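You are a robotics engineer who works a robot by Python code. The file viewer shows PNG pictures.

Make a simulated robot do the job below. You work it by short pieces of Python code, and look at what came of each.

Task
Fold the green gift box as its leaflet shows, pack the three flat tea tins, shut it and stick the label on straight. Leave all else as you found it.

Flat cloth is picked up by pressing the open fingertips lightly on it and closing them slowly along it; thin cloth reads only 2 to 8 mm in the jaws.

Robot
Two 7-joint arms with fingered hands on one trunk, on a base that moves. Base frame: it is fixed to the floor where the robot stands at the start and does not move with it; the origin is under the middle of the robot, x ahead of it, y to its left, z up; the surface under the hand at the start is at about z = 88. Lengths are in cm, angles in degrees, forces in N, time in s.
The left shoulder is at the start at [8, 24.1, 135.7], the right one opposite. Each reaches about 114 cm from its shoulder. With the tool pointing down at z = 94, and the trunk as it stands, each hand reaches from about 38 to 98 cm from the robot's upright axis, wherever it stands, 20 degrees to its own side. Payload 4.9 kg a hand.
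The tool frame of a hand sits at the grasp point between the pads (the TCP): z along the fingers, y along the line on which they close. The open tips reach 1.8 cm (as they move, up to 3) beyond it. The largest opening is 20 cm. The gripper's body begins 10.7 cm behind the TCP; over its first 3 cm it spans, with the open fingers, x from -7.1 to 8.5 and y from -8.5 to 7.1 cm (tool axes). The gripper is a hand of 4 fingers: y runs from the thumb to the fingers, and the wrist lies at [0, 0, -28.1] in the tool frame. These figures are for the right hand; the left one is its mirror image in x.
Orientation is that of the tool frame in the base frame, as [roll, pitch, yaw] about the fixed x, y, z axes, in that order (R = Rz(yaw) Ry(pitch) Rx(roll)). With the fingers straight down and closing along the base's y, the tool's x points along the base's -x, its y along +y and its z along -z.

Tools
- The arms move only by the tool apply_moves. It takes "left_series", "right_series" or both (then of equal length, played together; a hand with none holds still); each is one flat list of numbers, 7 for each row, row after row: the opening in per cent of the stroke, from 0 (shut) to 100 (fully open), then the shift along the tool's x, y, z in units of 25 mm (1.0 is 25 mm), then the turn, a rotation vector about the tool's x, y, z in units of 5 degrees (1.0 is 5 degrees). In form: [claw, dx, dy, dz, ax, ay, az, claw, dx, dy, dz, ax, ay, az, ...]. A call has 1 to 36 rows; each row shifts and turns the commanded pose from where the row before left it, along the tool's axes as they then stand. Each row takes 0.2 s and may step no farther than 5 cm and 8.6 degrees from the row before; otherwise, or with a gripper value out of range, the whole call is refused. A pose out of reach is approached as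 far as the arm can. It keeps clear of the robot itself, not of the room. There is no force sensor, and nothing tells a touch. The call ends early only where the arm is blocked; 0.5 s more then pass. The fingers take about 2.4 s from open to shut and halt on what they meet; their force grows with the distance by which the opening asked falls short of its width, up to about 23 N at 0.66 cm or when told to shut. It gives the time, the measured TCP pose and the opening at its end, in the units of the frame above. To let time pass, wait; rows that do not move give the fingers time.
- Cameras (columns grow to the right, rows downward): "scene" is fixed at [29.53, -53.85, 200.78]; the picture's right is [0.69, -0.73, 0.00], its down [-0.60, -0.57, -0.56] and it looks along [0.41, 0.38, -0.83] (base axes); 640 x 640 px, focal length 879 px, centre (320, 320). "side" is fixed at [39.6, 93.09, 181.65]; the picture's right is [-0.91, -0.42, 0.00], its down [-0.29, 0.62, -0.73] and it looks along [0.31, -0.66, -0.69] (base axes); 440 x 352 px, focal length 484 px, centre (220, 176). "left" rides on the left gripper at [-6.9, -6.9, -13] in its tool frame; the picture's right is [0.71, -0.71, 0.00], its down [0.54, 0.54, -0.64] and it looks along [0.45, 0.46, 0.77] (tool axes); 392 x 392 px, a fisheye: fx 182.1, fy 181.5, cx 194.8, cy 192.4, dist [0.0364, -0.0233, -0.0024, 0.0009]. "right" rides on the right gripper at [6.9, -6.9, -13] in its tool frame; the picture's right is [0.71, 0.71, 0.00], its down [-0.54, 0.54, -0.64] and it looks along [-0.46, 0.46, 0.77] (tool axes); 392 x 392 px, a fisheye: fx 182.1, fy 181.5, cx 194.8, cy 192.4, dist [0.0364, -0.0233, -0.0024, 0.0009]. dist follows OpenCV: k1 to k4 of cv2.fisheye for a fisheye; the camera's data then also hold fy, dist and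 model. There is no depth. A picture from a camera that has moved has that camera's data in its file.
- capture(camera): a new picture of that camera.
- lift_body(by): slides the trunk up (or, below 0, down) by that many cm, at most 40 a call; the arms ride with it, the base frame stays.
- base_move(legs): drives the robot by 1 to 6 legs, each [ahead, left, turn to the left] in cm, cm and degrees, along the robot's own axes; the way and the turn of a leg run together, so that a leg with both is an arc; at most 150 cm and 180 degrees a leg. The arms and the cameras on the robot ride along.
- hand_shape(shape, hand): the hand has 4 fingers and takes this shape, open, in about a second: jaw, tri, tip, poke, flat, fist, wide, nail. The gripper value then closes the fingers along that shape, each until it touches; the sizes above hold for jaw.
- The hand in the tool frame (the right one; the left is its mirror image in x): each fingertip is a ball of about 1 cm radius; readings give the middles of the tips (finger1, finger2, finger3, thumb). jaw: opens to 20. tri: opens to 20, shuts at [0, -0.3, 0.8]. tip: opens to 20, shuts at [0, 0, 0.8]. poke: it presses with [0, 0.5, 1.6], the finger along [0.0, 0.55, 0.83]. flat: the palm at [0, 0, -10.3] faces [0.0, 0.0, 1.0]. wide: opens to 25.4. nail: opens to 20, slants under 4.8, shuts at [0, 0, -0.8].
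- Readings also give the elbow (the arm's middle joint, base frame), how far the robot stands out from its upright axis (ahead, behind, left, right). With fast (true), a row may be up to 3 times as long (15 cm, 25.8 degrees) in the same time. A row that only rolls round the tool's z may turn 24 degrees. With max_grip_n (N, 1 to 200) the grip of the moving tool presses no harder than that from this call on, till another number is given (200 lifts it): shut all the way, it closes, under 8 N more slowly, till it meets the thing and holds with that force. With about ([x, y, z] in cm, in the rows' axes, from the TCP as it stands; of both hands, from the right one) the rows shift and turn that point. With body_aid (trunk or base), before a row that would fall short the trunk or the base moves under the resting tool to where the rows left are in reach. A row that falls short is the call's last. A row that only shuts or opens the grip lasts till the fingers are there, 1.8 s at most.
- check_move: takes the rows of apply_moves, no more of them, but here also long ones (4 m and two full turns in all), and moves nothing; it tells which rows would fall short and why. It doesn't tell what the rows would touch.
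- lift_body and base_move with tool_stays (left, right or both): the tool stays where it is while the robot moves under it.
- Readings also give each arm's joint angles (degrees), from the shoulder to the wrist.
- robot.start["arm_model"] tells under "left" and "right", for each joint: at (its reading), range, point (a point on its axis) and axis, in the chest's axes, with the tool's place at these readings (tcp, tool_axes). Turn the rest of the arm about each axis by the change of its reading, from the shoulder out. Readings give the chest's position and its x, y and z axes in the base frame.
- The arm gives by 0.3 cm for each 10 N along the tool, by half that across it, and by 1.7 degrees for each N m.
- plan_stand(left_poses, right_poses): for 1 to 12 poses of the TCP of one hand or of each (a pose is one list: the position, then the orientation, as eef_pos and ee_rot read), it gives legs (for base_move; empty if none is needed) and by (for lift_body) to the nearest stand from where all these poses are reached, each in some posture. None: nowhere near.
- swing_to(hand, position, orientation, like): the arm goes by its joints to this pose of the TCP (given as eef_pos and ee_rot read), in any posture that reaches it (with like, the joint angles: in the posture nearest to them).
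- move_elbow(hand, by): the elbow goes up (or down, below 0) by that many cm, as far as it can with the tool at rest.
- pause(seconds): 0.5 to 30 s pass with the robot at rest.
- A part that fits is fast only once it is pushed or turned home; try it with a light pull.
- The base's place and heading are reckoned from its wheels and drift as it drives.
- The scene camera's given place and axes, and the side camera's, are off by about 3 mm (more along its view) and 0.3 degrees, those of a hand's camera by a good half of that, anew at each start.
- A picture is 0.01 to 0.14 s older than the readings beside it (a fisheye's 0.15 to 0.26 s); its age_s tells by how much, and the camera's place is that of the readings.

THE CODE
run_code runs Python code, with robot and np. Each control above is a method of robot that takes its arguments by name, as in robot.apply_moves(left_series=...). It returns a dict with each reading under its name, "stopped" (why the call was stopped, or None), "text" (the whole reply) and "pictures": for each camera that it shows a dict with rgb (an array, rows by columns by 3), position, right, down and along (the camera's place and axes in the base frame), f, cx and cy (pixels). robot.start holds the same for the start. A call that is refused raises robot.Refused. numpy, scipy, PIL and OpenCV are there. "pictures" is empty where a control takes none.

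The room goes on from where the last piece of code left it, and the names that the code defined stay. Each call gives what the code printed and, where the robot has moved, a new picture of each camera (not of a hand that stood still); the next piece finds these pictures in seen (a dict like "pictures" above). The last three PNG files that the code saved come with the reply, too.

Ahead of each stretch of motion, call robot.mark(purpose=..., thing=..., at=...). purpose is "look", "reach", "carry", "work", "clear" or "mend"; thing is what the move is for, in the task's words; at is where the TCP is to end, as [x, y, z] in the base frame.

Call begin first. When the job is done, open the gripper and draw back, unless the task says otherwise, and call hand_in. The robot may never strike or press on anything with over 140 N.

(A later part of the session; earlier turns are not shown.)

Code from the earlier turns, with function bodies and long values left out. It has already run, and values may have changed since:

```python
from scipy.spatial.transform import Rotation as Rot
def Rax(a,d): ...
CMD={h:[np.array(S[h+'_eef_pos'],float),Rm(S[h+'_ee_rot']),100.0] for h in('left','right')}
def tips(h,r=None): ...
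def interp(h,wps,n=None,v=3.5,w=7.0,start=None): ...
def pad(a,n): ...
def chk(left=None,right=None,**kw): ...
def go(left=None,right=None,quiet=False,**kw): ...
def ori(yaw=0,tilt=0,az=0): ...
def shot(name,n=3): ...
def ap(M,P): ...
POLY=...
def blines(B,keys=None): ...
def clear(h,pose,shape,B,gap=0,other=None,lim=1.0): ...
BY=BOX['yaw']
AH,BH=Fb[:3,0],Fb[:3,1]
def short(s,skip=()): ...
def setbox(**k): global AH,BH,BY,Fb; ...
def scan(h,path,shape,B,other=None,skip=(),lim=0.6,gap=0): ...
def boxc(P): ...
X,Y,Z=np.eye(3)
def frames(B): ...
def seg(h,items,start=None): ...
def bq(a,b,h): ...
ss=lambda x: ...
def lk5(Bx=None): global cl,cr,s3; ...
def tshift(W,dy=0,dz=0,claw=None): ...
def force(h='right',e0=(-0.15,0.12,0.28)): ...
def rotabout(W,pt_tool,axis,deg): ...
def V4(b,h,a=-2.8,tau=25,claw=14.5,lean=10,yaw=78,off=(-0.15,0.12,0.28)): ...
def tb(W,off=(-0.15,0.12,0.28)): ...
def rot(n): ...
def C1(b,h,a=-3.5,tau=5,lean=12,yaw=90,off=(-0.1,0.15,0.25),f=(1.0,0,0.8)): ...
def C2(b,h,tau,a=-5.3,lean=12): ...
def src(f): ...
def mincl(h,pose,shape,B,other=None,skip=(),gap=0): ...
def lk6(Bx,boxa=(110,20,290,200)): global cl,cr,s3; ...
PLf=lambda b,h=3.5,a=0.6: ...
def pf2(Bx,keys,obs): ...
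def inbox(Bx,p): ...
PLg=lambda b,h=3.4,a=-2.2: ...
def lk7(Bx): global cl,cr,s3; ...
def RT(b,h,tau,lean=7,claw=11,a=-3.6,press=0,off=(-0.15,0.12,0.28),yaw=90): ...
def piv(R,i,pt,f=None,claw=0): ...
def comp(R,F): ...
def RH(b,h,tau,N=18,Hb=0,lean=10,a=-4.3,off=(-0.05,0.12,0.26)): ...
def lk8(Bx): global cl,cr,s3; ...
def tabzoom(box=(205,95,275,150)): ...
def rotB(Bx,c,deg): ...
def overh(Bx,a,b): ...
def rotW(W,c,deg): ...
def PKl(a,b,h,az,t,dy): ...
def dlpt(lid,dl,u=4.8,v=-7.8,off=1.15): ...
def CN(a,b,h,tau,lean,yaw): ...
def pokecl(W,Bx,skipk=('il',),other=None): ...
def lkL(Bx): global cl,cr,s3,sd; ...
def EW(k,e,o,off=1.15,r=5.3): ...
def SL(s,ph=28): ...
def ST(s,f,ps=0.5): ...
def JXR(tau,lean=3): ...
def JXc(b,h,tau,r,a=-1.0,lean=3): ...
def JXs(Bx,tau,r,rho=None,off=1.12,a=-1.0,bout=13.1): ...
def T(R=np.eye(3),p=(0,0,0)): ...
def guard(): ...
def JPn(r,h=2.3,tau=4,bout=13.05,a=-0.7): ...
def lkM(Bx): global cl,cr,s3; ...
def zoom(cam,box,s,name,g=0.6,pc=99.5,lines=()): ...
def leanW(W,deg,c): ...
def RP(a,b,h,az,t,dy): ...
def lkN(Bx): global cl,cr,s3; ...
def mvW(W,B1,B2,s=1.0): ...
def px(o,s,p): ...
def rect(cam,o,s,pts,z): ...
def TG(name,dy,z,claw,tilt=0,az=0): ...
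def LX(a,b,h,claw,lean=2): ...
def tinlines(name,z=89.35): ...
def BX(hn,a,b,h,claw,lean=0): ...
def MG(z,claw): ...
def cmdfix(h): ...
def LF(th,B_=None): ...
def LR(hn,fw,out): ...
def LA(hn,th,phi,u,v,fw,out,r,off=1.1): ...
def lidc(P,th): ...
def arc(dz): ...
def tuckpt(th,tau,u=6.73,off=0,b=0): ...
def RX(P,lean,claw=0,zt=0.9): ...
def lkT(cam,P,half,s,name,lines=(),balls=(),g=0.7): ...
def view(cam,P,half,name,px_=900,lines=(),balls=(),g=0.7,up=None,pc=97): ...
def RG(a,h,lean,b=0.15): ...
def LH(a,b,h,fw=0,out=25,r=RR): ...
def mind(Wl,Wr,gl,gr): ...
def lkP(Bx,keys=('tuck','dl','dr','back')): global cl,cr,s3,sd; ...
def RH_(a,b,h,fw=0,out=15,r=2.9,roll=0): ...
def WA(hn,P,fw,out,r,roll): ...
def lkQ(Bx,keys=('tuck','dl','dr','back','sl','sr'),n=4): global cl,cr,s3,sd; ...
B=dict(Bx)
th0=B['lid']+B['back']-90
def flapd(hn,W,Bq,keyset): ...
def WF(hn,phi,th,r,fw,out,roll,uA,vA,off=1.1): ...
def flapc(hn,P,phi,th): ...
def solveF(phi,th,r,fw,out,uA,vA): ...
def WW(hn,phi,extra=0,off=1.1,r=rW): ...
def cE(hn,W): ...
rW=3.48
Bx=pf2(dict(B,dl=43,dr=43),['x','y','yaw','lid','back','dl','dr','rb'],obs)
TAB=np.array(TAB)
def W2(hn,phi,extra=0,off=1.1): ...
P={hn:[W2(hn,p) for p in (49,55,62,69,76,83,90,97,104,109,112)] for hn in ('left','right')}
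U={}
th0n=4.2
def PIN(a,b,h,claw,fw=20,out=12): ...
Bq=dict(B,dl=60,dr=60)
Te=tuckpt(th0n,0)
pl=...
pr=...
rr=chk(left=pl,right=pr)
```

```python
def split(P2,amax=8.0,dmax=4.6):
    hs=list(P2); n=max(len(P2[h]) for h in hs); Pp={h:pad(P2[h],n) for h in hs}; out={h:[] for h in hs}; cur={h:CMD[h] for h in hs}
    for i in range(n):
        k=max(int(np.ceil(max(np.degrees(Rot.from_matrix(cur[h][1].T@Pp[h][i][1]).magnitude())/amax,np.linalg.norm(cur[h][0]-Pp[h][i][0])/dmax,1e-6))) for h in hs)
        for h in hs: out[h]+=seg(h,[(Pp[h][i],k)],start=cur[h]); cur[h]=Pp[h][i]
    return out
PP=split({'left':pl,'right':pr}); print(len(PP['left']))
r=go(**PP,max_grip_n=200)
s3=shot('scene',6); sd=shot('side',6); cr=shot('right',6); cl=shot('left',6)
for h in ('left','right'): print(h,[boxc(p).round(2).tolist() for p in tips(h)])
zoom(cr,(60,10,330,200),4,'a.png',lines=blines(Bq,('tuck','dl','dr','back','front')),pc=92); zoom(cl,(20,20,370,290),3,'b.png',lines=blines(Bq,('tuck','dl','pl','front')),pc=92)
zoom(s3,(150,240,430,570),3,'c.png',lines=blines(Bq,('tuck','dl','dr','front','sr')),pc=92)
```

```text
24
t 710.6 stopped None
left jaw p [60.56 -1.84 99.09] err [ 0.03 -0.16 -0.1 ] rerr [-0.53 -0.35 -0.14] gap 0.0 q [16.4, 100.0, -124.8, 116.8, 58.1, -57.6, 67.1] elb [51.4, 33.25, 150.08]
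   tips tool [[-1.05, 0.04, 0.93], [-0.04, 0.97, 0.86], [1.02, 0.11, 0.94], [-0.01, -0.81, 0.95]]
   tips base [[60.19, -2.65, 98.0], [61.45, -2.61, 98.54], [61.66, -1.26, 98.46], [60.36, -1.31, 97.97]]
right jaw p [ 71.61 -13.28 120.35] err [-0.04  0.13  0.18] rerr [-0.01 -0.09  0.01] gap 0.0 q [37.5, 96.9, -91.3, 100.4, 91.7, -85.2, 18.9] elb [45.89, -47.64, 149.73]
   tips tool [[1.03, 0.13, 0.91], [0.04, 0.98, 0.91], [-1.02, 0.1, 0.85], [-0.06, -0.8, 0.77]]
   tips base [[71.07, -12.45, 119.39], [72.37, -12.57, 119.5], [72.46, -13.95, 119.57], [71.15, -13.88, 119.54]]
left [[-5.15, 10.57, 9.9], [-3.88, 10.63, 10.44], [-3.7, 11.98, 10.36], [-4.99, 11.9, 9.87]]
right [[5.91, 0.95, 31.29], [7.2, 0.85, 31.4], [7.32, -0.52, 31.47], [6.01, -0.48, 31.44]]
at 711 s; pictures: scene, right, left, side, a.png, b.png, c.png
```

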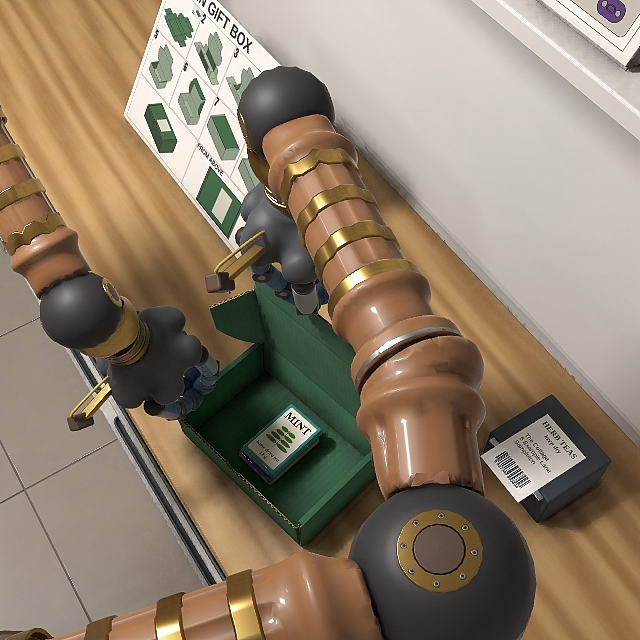

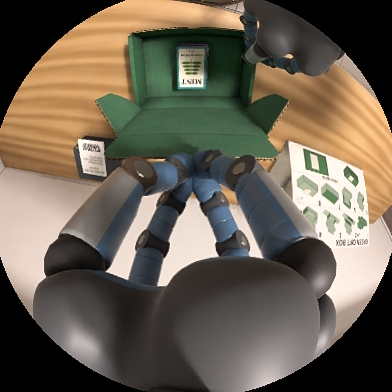

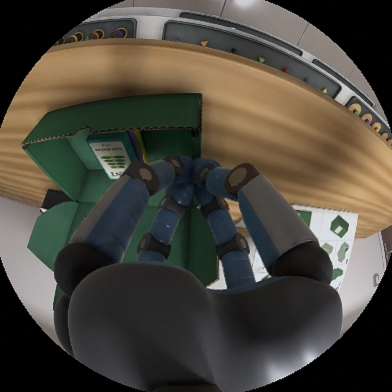

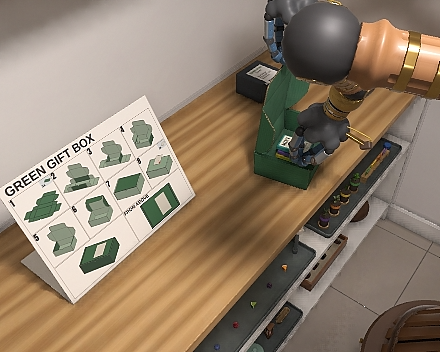

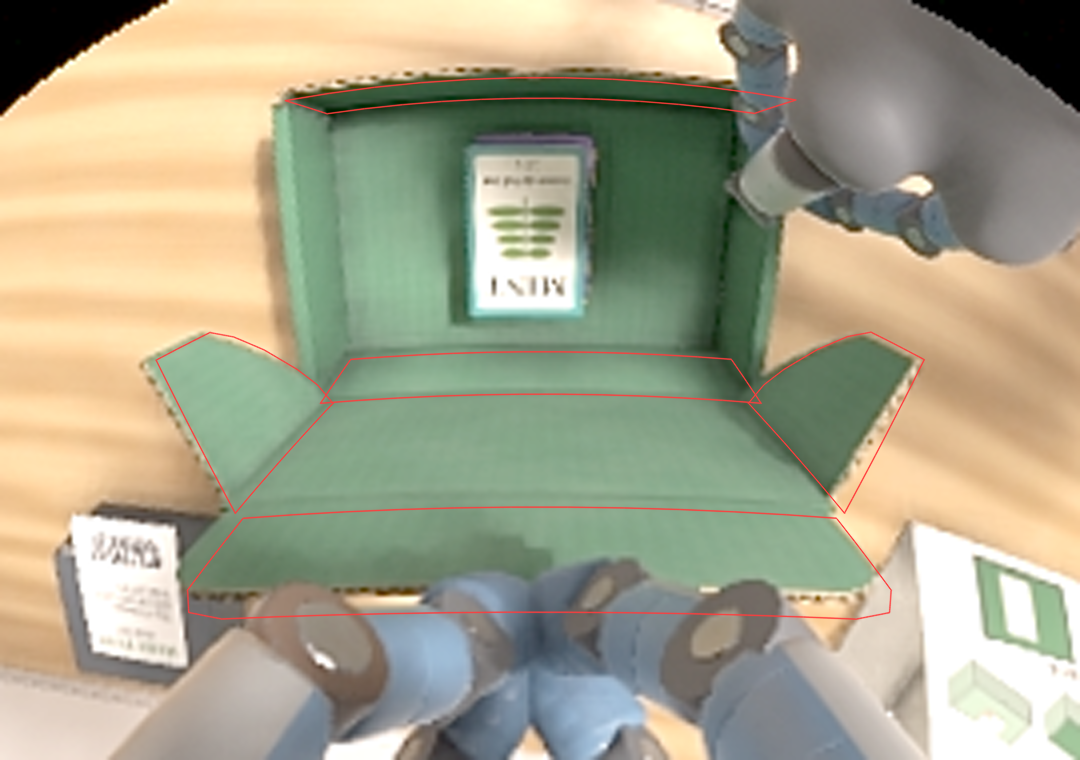

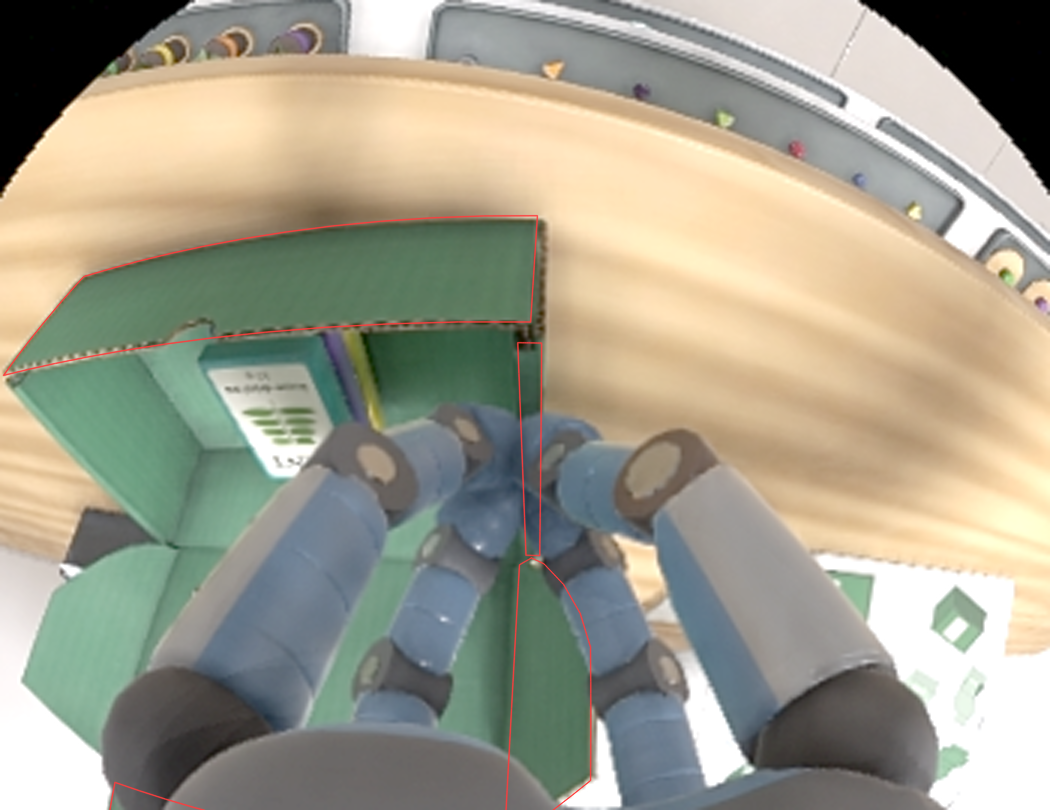

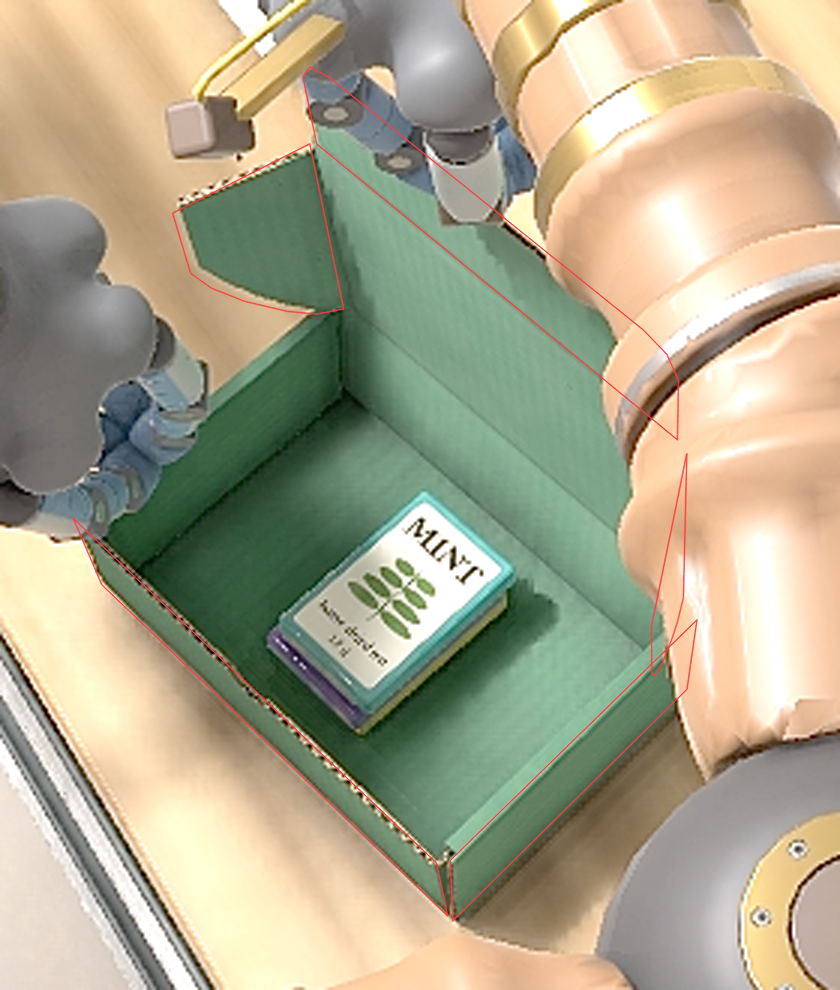

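```python
tp=tips('right'); off=tp.mean(0)-CMD['right'][0]; offt=CMD['right'][1].T@off
L0=CMD['left']; Lp=[L0[0]+0.27*BH-2.45*Z,L0[1],0]
pl=seg('left',[([L0[0]+0.27*BH-1.3*Z,L0[1],0],1),(Lp,3)])
pr=seg('right',[(CMD['right'],1),(RG(6.4,30.3,5),2),(RG(6.2,29.62,5),2),(RG(4.5,29.36,8),2),(RG(2.6,28.9,12),2),(RG(2.2,28.05,13),3)])
robot.mark(purpose='work',thing="the lid's front tuck: crease it, with the box pinned",at=pr[-1][0].round(1).tolist())
r=go(left=pl,right=pr)
def lkR(Bq):
    global s3,sd,cr,cl
    s3=shot('scene',4); sd=shot('side',4); cr=shot('right',4); cl=shot('left',4)
    for h in ('left','right'): print(h,[boxc(p).round(2).tolist() for p in tips(h)])
    print('F',force('left',(0.03,-0.1,-0.05)),force('right',(-0.04,0.13,0.18)))
    zoom(cr,(60,10,330,230),4,'a.png',lines=blines(Bq,('tuck','dl','dr','back','front')),pc=92); zoom(sd,(225,40,355,205),6,'b.png',lines=blines(Bq,('tuck','dl','lid','sl')))
    zoom(s3,(150,240,430,570),3,'c.png',lines=blines(Bq,('tuck','dl','dr','front','sr')),pc=92)
lkR(dict(Bq,lid=6,tuck=35,dl=57,dr=57))
```

```text
t 713.3 stopped None
left jaw p [60.45 -1.52 97.58] err [-0.08 -0.11  0.84] rerr [-0.87 -0.7  -0.35] gap 0.0 q [16.3, 98.3, -126.1, 115.4, 56.1, -56.7, 67.3] elb [51.82, 33.18, 148.87]
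   tips tool [[-0.9, 0.19, 0.86], [0.06, 0.99, 0.95], [1.02, 0.11, 0.94], [-0.04, -0.66, 0.82]]
   tips base [[60.26, -2.33, 96.64], [61.46, -2.24, 96.99], [61.55, -0.94, 96.95], [60.29, -1.12, 96.62]]
right jaw p [ 66.89 -13.24 117.66] err [-0.26  0.15  0.86] rerr [0.48 0.15 0.28] gap 0.0 q [42.3, 96.0, -93.8, 114.6, 81.4, -80.1, 29.4] elb [43.75, -51.15, 149.24]
   tips tool [[1.03, 0.13, 0.91], [0.09, 0.99, 0.85], [-0.8, -0.03, 0.85], [0.01, -0.79, 0.78]]
   tips base [[66.48, -12.41, 116.64], [67.71, -12.48, 116.98], [67.6, -13.83, 116.95], [66.51, -13.78, 116.77]]
left [[-5.08, 10.88, 8.54], [-3.89, 10.99, 8.89], [-3.81, 12.29, 8.85], [-5.07, 12.09, 8.52]]
right [[1.32, 0.92, 28.54], [2.54, 0.86, 28.88], [2.46, -0.49, 28.85], [1.36, -0.46, 28.67]]
F [ -2.   2. -32.] [  9.  -1. -22.]
at 713 s; pictures: scene, right, left, side, a.png, b.png, c.png
```

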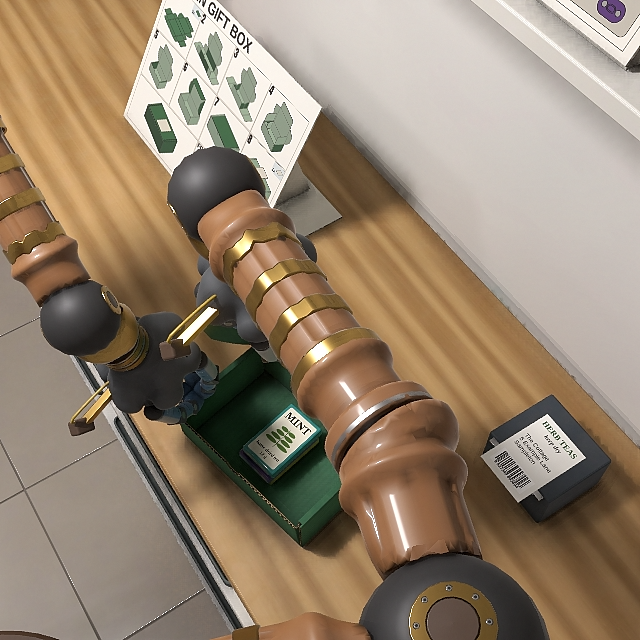

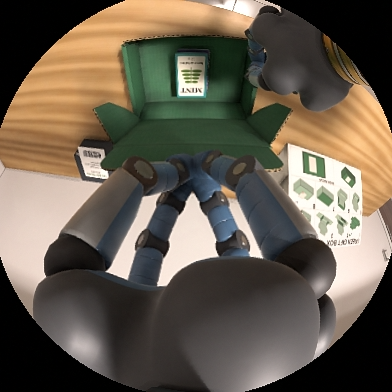

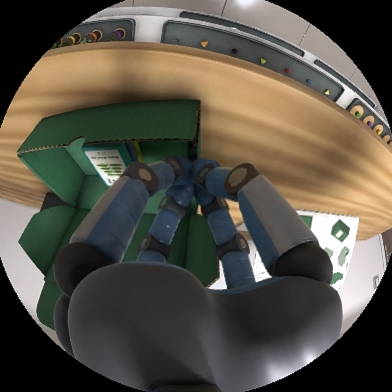

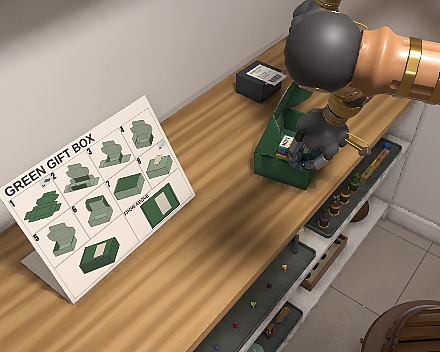

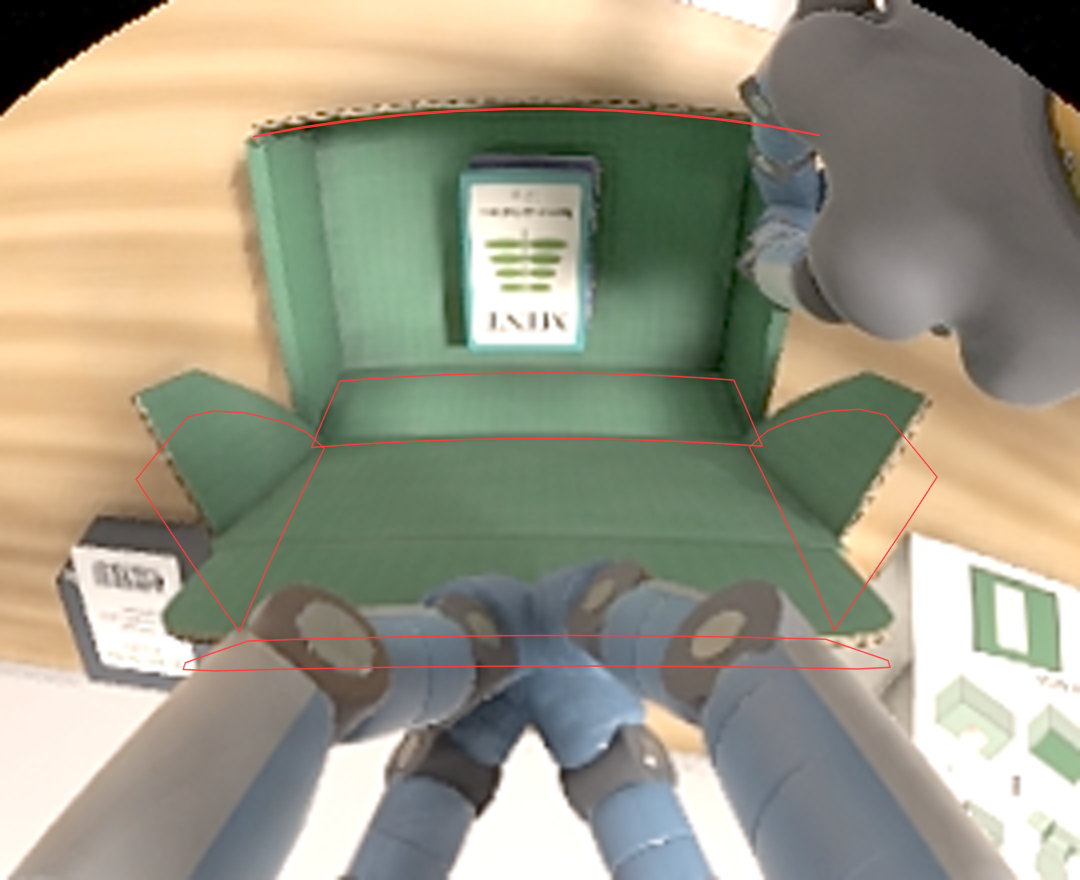

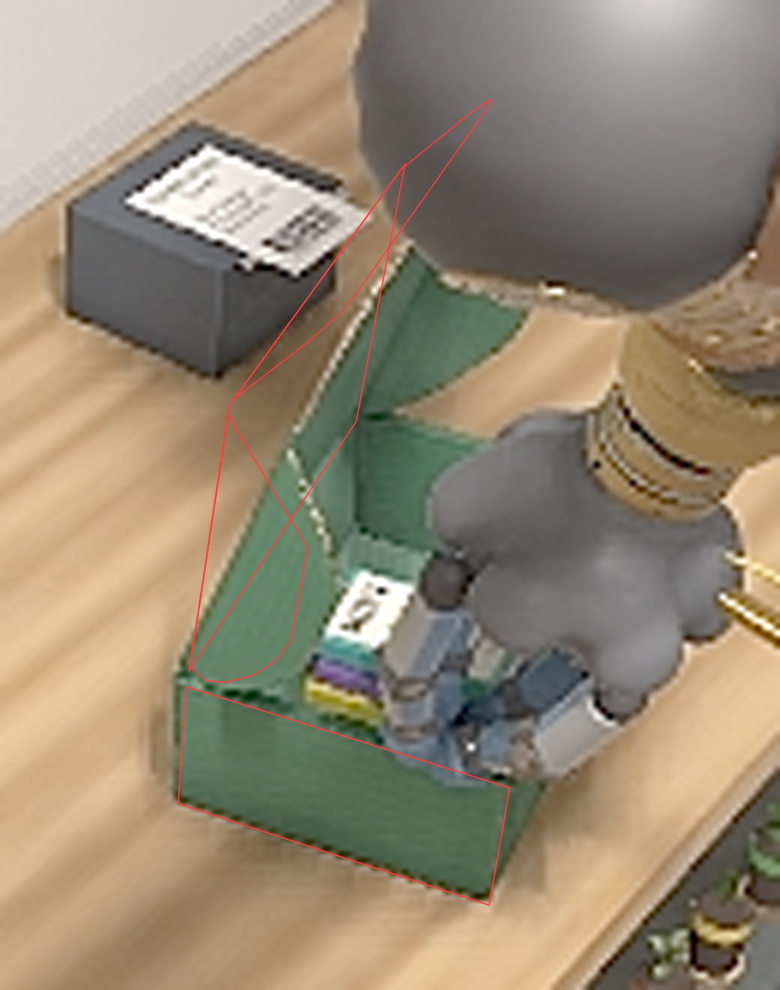

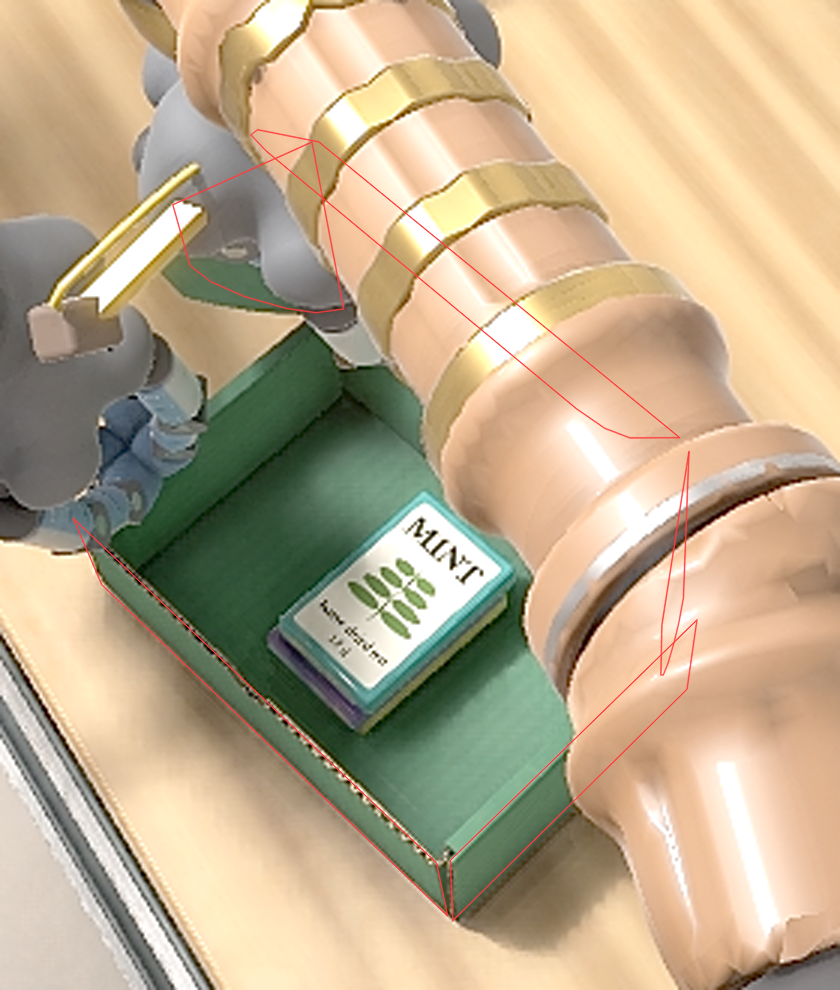

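```python
def RA(th,over,lean,tau=0):
    T_=tuckpt(th,tau); Hh=LF(th)[0]; d=(T_-Hh)/np.linalg.norm(T_-Hh)
    R=Rax(BH,-lean)@ori(BY-45); P_=T_-0.55*R[:,2]-over*d+0.15*BH
    return [P_-R@offt,R,0]
print(CMD['right'][0], RA(15.6,0.7,13)[0], boxc(tuckpt(15.6,0)))
for th,lean in ((20,30),(26,40),(30,50),(26,60)):
    print(th,lean,mind(CMD['left'],RA(th,0.7,lean),0,0))
chk(right=seg('right',[(RA(26,0.7,45),6)]))
o=(60,10)
obs=[(cr,'dr',(6.4,12.05),None,px(o,4,(133,398))),(cr,'dr',(0,14.55),None,px(o,4,(218,535))),(cr,'dl',(0,-14.55),None,px(o,4,(842,538))),(cr,'dl',(6.4,-12.05),None,px(o,4,(930,398))),(cr,'lid',(15.07,10.3),'R',px(o,4,(218,547))),(cr,'lid',(15.07,10.3),'L',px(o,4,(840,550))),(cr,'tuck',(6.73,8.5),'R',px(o,4,(195,640))),(cr,'tuck',(6.73,8.5),'L',px(o,4,(860,643))),(cr,'back',(7.33,11.05),'R',px(o,4,(312,438))),(cr,'back',(7.33,11.05),'L',px(o,4,(752,440)))]
pf2(dict(B,lid=18,dl=57,dr=57),['x','y','lid','tuck','dl','dr'],obs);
```

```text
[ 67.15 -13.39 116.8 ] [ 67.12 -13.39 116.93] [ 2.11 -0.   28.33]
20 30 (np.float64(3.0), 'wrist', 'body')
26 40 (np.float64(0.7), 'wrist', 'body')
30 50 (np.float64(0.2), 'wrist', 'body')
26 60 (np.float64(0.1), 'wrist', 'body')
every row is in reach
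right fingertips at the last pose, as now bent (base frame): [[63.1, -12.5, 114.1], [63.9, -12.6, 115.0], [64.0, -13.9, 114.9], [63.1, -13.8, 114.3]]
{'x': 65.62, 'y': -13.56, 'lid': 21.8, 'tuck': -2.28, 'dl': 54.02, 'dr': 55.91} [[-0.7, -0.7], [-1.9, 2.4], [1.6, 0.9], [0.9, -0.8], [-0.1, 0.4], [0.2, -1.1], [-2.5, 1.2], [2.3, -0.3], [1.3, 4.1], [-1.4, 3.1]]
at 713 s; pictures: scene, side
```

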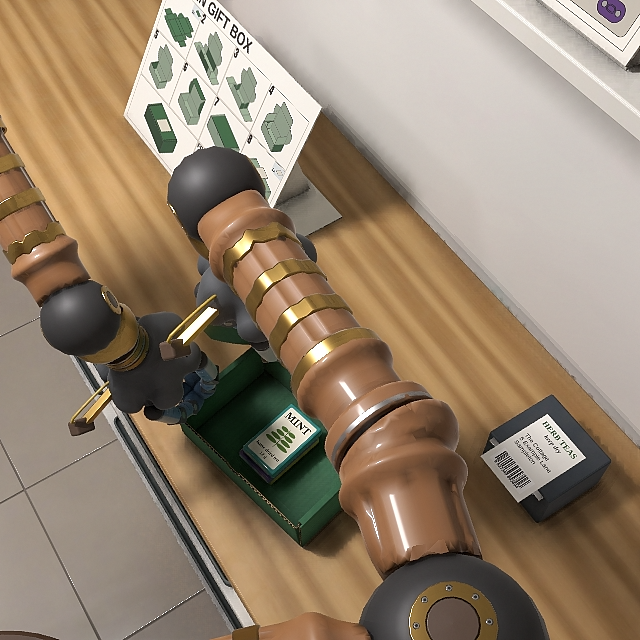

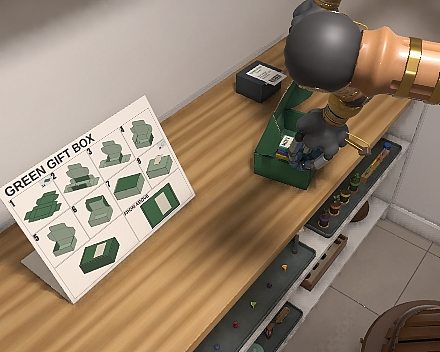

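```python
for th,lean in ((24,24),(28,28),(32,30),(36,30),(36,22),(40,20)):
    print(th,lean,mind(CMD['left'],RA(th,0.3,lean),0,0))
for th in (18,20,22,24,26,28,30):
    F=frames(dict(B,lid=th+2.3,dl=56)); Pp=np.array(POLY['dl']+POLY['dl'][:1],float); Pp=np.vstack([np.linspace(a,b,30) for a,b in zip(Pp,Pp[1:])])
    Q=boxc(ap(F['dl'],np.c_[Pp,np.zeros(len(Pp))])); m=(Q[:,1]>10.98)&(Q[:,1]<12.05); print(th,Q[m][Q[m][:,2].argmin()].round(2))
print([boxc(p).round(2).tolist() for p in blines(B,('pl',))[0]])
zoom(sd,(248,140,290,165),22,'a.png',pc=90)
```

```text
24 24 (np.float64(3.0), 'wrist', 'body')
28 28 (np.float64(1.8), 'wrist', 'body')
32 30 (np.float64(0.8), 'wrist', 'body')
36 30 (np.float64(0.3), 'wrist', 'body')
36 22 (np.float64(1.0), 'wrist', 'body')
40 20 (np.float64(0.6), 'wrist', 'body')
18 [ 6.81 11.53  7.39]
20 [ 6.81 11.53  7.35]
22 [ 6.81 11.53  7.31]
24 [ 6.81 11.53  7.27]
26 [ 6.81 11.53  7.23]
28 [ 6.81 11.53  7.19]
30 [ 6.81 11.53  7.14]
[[7.3, 11.87, 7.28], [7.3, 11.15, 7.28], [-7.3, 11.15, 7.28], [-7.3, 11.87, 7.28], [7.3, 11.87, 7.28]]
at 713 s; pictures: a.png
```

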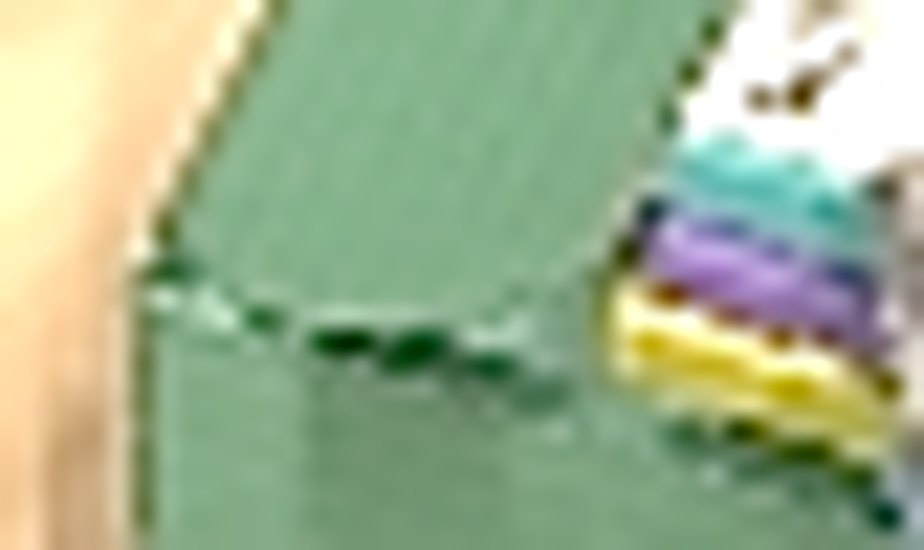

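```python
L0=CMD['left']; cpin=(tips('left')[0]+tips('left')[3])/2-0.85*Z
def Llean(d):
    Rr=Rax(BH,-d); return [cpin+Rr@(L0[0]-cpin)-AH*np.radians(d)*0.9,Rr@L0[1],0]
pl=[Llean(d) for d in (2,5,8,11,14,15,15,15)]
pr=[RA(*x) for x in ((16.5,0.35,16),(18,0.25,20),(20,0.25,24),(22,0.25,27),(24,0.3,30),(26,0.35,32),(27,0.45,33),(27.3,0.55,33))]
print(mind(pl[-1],pr[-1],0,0))
rr=chk(left=pl,right=pr)
if 'every row' in rr['text']:
    r=go(left=pl,right=pr)
    lkR(dict(B,lid=29,tuck=0,dl=55,dr=55))
```

```text
(np.float64(5.7), 'wrist', 'body')
every row is in reach
left fingertips at the last pose, as now bent (base frame): [[60.2, -2.2, 95.8], [61.3, -2.0, 96.5], [61.3, -0.8, 96.4], [60.2, -0.9, 95.8]]
right fingertips at the last pose, as now bent (base frame): [[62.6, -12.5, 114.2], [63.6, -12.6, 114.9], [63.6, -13.9, 114.8], [62.7, -13.8, 114.3]]
t 715.2 stopped None
left jaw p [59.95 -1.48 97.49] err [-0.09 -0.07  0.72] rerr [-0.67 -0.67 -0.07] gap 0.0 q [14.2, 94.0, -129.7, 121.7, 33.9, -70.8, 83.3] elb [52.04, 32.02, 145.35]
   tips tool [[-0.9, 0.19, 0.86], [-0.06, 1.14, 0.93], [1.02, 0.2, 0.91], [-0.04, -0.66, 0.82]]
   tips base [[60.01, -2.29, 96.53], [61.08, -2.39, 97.21], [61.2, -0.96, 97.23], [60.04, -1.08, 96.52]]
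right jaw p [ 62.65 -13.2  115.45] err [-0.02  0.11  0.14] rerr [ 0.18 -0.14  0.1 ] gap 0.0 q [45.8, 94.7, -101.7, 134.8, 51.2, -80.0, 51.4] elb [42.05, -53.24, 147.75]
   tips tool [[1.03, 0.13, 0.91], [0.09, 0.99, 0.85], [-0.8, -0.03, 0.85], [0.01, -0.79, 0.78]]
   tips base [[62.63, -12.38, 114.34], [63.66, -12.45, 115.09], [63.56, -13.8, 115.03], [62.59, -13.75, 114.49]]
left [[-5.33, 10.92, 8.43], [-4.26, 10.84, 9.11], [-4.16, 12.27, 9.13], [-5.32, 12.13, 8.42]]
right [[-2.54, 0.88, 26.24], [-1.51, 0.82, 26.99], [-1.58, -0.53, 26.93], [-2.55, -0.49, 26.39]]
F [ -5.  -1. -32.] [-1.  1.  1.]
at 715 s; pictures: scene, right, left, side, a.png, b.png, c.png
```

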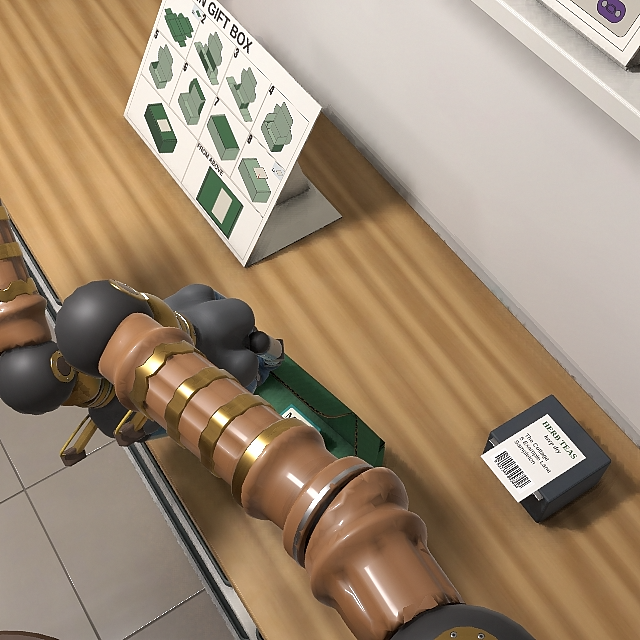

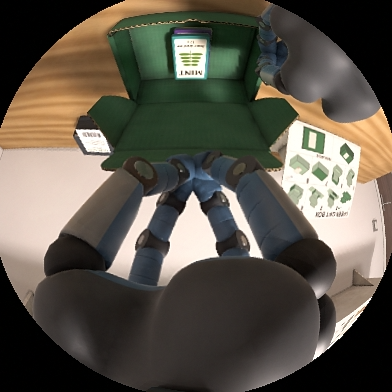

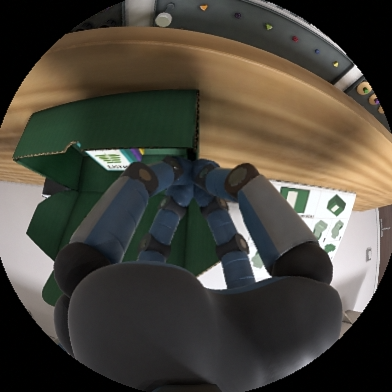

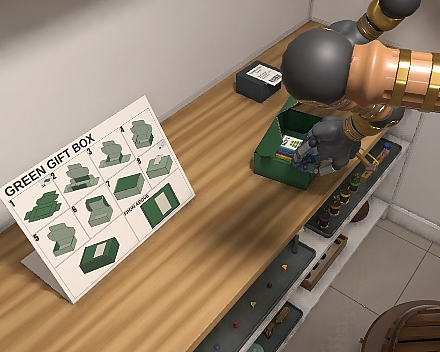

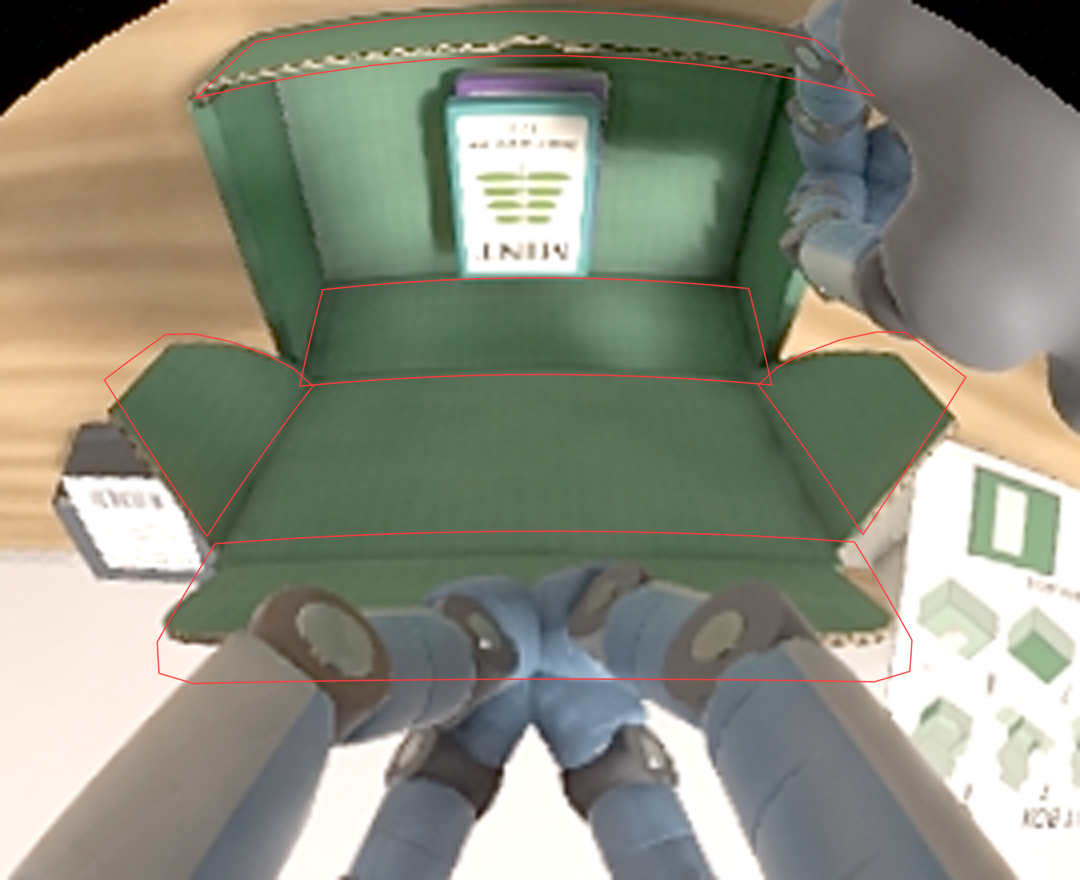

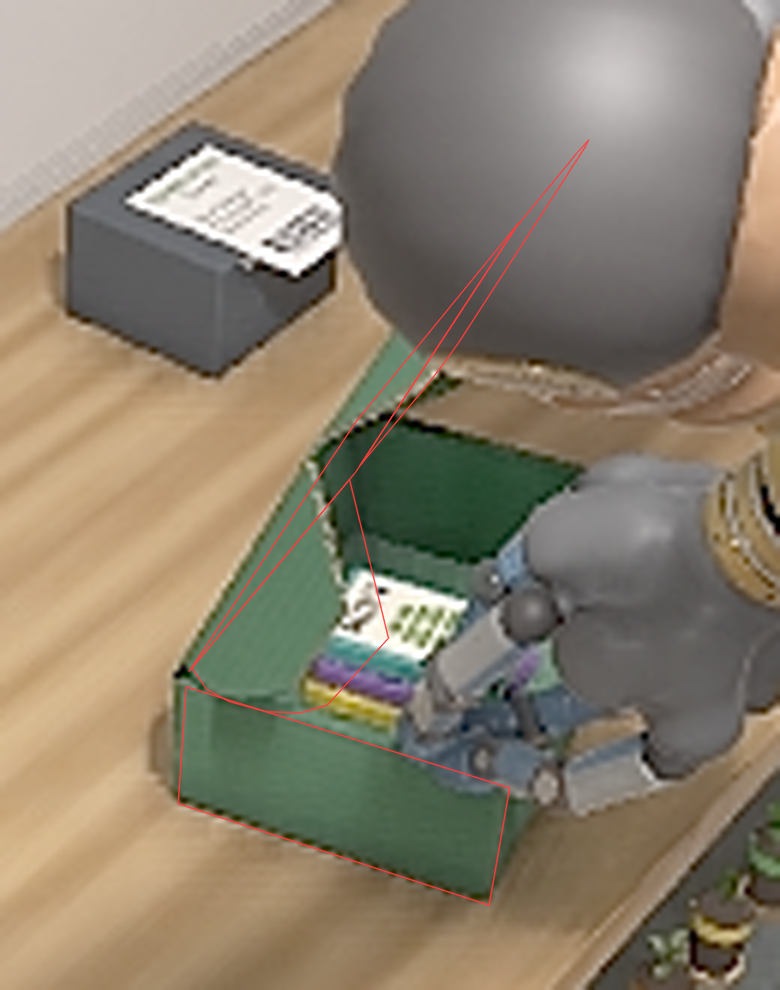

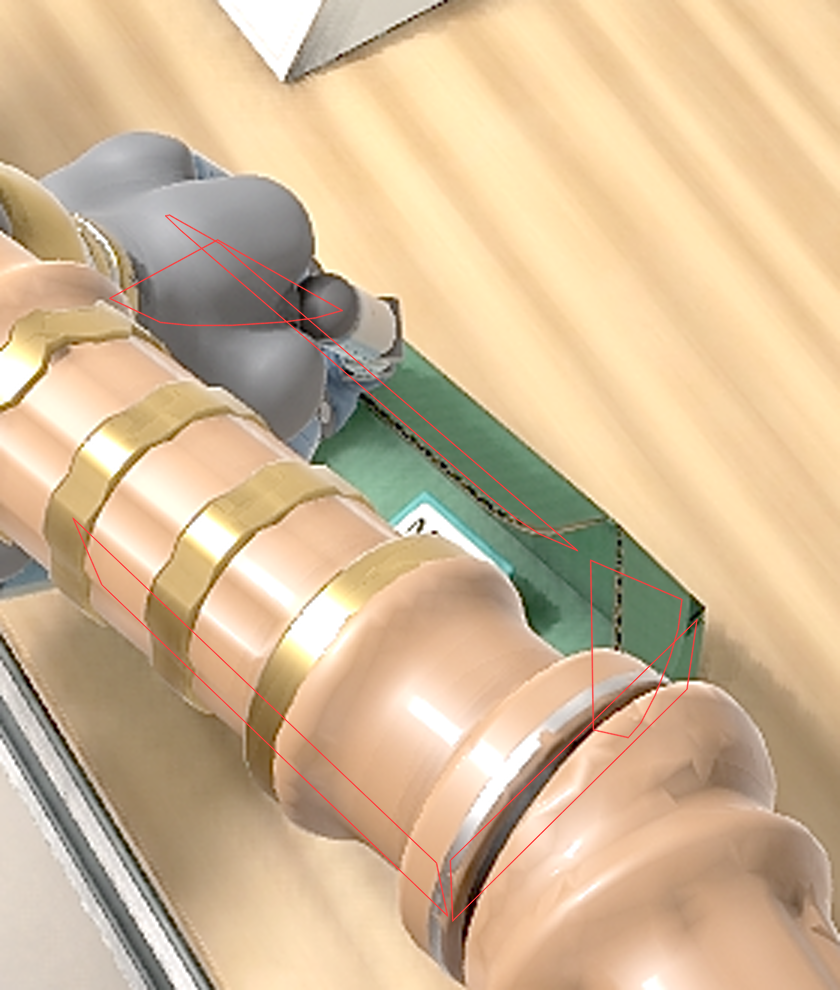

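```python
o=(60,10); os_=(150,240); o2=(225,40)
obs=[(cr,'dr',(6.4,12.05),None,px(o,4,(108,410))),(cr,'dl',(6.4,-12.05),None,px(o,4,(955,420))),(cr,'lid',(15.07,10.3),'R',px(o,4,(215,565))),(cr,'lid',(15.07,10.3),'L',px(o,4,(840,568))),(cr,'tuck',(6.73,8.5),'R',px(o,4,(195,637))),(cr,'tuck',(6.73,8.5),'L',px(o,4,(862,640))),
(s3,'lid',(15.07,10.8),'R',px(os_,3,(619,522))),(s3,'tuck',(6.73,8.5),'R',px(os_,3,(505,517))),(sd,'lid',(15.07,10.8),'L',px(o2,6,(312,460))),(sd,'dl',(6.4,-12.05),None,px(o2,6,(347,592)))]
Bx=pf2(dict(B,lid=20,tuck=28,dl=55,dr=55),['lid','tuck','dl','dr','back'],obs)
tp=tips('right'); print(boxc(tp.mean(0)), boxc(ap(frames(Bx)['tuck'],(6.73,0,0))))
# two-ball model of the groove
def groove(th,tau,lean,ucap=None):
    T_=tuckpt(th,tau); t=np.radians(th+tau); du=Z*np.cos(t)-AH*np.sin(t); no=Z*np.sin(t)+AH*np.cos(t)
    l=np.radians(lean); f=-AH*np.cos(l)-Z*np.sin(l); d=1.25; R0=1.05
    # rear ball on the outer face, front ball on the edge (or on the face, late)
    fn=f@no; fu=f@du
    if fn<0:
        nf=R0+d*fn; uf=np.sqrt(max(R0**2-nf**2,0)); Fp=T_+nf*no+uf*du; Cn=Fp-0.5*d*f
    else:
        Fp=T_+R0*no; Cn=Fp-0.5*d*f
    if ucap: Cn=Cn-ucap*du
    return Cn
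print(boxc(groove(Bx['lid']+Bx['back']-90,Bx['tuck'],33)))
```

```text
{'lid': 36.18, 'tuck': 21.1, 'dl': 50.7, 'dr': 53.92, 'back': 78.25} [[2.7, 1.1], [0.1, -0.4], [4.5, 1.7], [-1.0, 0.5], [1.2, 0.5], [1.4, -0.7], [-0.7, 2.1], [-5.5, -1.4], [0.8, -0.3], [-0.3, 5.3]]
[-2.04  0.17 26.64] [-1.87 -0.   25.58]
[-3.4   0.   26.71]
at 715 s; pictures: none, as the robot has not moved
```

```python
Bx=pf2(dict(B,lid=20,tuck=28,dl=55,dr=55,back=86.5),['lid','tuck','dl','dr'],obs)
print(boxc(tp.mean(0)), boxc(ap(frames(Bx)['tuck'],(6.73,0,0))))
from scipy.optimize import fsolve
def groove(th,tau,lean):
    T_=boxc(tuckpt(th,tau))[[0,2]]; t=np.radians(th+tau); du=np.array([-np.sin(t),np.cos(t)])
    l=np.radians(lean); f=np.array([-np.cos(l),-np.sin(l)]); up=np.array([-np.sin(l),np.cos(l)]); d=1.25; R0=1.0
    def dist(p):
        s=min((p-T_)@du,0); return np.linalg.norm(p-T_-s*du)
    rel=th+tau-lean
    if rel<80: c=fsolve(lambda c:[dist(c+f*d/2)-R0,dist(c-f*d/2)-R0],T_+0.8*up)
    else:
        no=np.array([np.cos(t),np.sin(t)]); back=min((rel-80)/25,1)*0.9
        c=T_+no*(R0+abs(f@no)*d/2)-du*(0.2+back)
    return c
for th,ta,le in ((19,30,33),(17,45,30),(15,60,26),(13,75,24),(12,90,24),(11,105,26),(10,120,30),(10,130,34)):
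    c=groove(th,ta,le); W=RG(c[0],c[1],le); print(th,ta,c.round(2),mind(CMD['left'],W,0,0),short(clear('right',W,'jaw',dict(B,lid=th+2.3,tuck=ta,dl=55,dr=55),lim=0.8),()),'|',short(clear('left',CMD['left'],'jaw',dict(B,lid=th+2.3,tuck=ta,dl=55,dr=55),lim=1.5),('pl','sl','il','efl','front')))
```

```text
{'lid': 23.97, 'tuck': 28.74, 'dl': 55.12, 'dr': 58.45} [[1.7, 1.4], [1.2, -0.1], [3.7, 4.9], [-0.2, 3.7], [-0.7, 1.0], [3.2, -0.2], [-1.0, 0.4], [-7.8, -0.2], [1.2, -1.9], [3.0, 3.1]]
[-2.04  0.17 26.64] [-2.24 -0.   25.8 ]
19 30 [-2.44 26.65] (np.float64(5.5), 'wrist', 'body') f1_tip/tuck:-0.1 f2_tip/tuck:-0.2 f3_tip/tuck:-0.2 th_tip/tuck:-0.1 | 
17 45 [-2.76 25.58] (np.float64(5.3), 'body', 'f1') f1_tip/tuck:-0.1 f2_tip/tuck:-0.2 f3_tip/tuck:-0.2 th_tip/tuck:-0.1 | 
15 60 [-2.77 24.33] (np.float64(4.8), 'body', 'f1') f1_tip/tuck:-0.1 f2_tip/tuck:-0.2 f3_tip/tuck:-0.2 th_tip/tuck:-0.1 | 
13 75 [-2.45 22.99] (np.float64(4.3), 'body', 'f1') f1_tip/tuck:-0.1 f2_tip/tuck:-0.2 f3_tip/tuck:-0.2 th_tip/tuck:-0.1 | 
12 90 [-1.98 21.51] (np.float64(3.8), 'body', 'f1') f1_tip/tuck:-0.2 f2_tip/tuck:-0.2 f3_tip/tuck:-0.2 th_tip/tuck:-0.2 | 
11 105 [-0.89 20.32] (np.float64(3.5), 'body', 'f1') f1_tip/tuck:-0.2 f2_tip/tuck:-0.2 f3_tip/tuck:-0.2 th_tip/tuck:-0.2 | 
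10 120 [ 0.19 19.29] (np.float64(3.0), 'body', 'f1') f1_tip/tuck:-0.0 f2_tip/tuck:-0.3 f3_tip/tuck:-0.3 th_tip/tuck:-0.0 | 
10 130 [ 0.84 18.61] (np.float64(2.2), 'body', 'body') f1_tip/tuck:0.1 f2_tip/tuck:-0.3 f3_tip/tuck:-0.3 th_tip/tuck:0.1 |
at 715 s; pictures: none, as the robot has not moved
```

```python
K=np.array([(20,29,33),(17,45,30),(15,60,27),(13,75,25),(12,90,25),(11,105,27),(10,120,31),(10,127,33)])
pr=[]
for ta in (35,44,54,64,74,84,94,104,113,121,126,127):
    th,le=np.interp(ta,K[:,1],K[:,0]),np.interp(ta,K[:,1],K[:,2]); c=groove(th,ta,le); pr.append(RG(c[0],c[1],le))
rr=chk(right=pr)
if 'every row' in rr['text']:
    r=go(right=pr)
    lkR(dict(B,lid=12.3,tuck=127,dl=55,dr=56))
```

```text
every row is in reach
right fingertips at the last pose, as now bent (base frame): [[65.3, -12.6, 106.3], [66.3, -12.7, 107.0], [66.3, -13.9, 107.0], [65.4, -13.8, 106.5]]
t 717.9 stopped None
right jaw p [ 65.23 -13.29 107.59] err [-0.16  0.07  0.14] rerr [0.   0.08 0.09] gap 0.0 q [43.9, 89.2, -109.3, 128.2, 43.0, -76.2, 50.6] elb [42.69, -52.7, 142.27]
   tips tool [[0.97, -0.05, 0.91], [0.28, 0.72, 0.62], [-0.88, -0.12, 0.82], [-0.02, -0.71, 0.92]]
   tips base [[65.13, -12.64, 106.43], [65.84, -12.59, 107.24], [66.12, -14.01, 107.19], [65.31, -13.81, 106.55]]
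left [[-5.33, 10.88, 8.42], [-4.26, 10.8, 9.1], [-4.16, 12.23, 9.12], [-5.32, 12.09, 8.41]]
right [[-0.03, 0.66, 18.33], [0.68, 0.72, 19.14], [0.98, -0.69, 19.09], [0.17, -0.5, 18.45]]
F [ -5.   2. -32.] [7. 4. 4.]
at 718 s; pictures: scene, right, side, a.png, b.png, c.png
```

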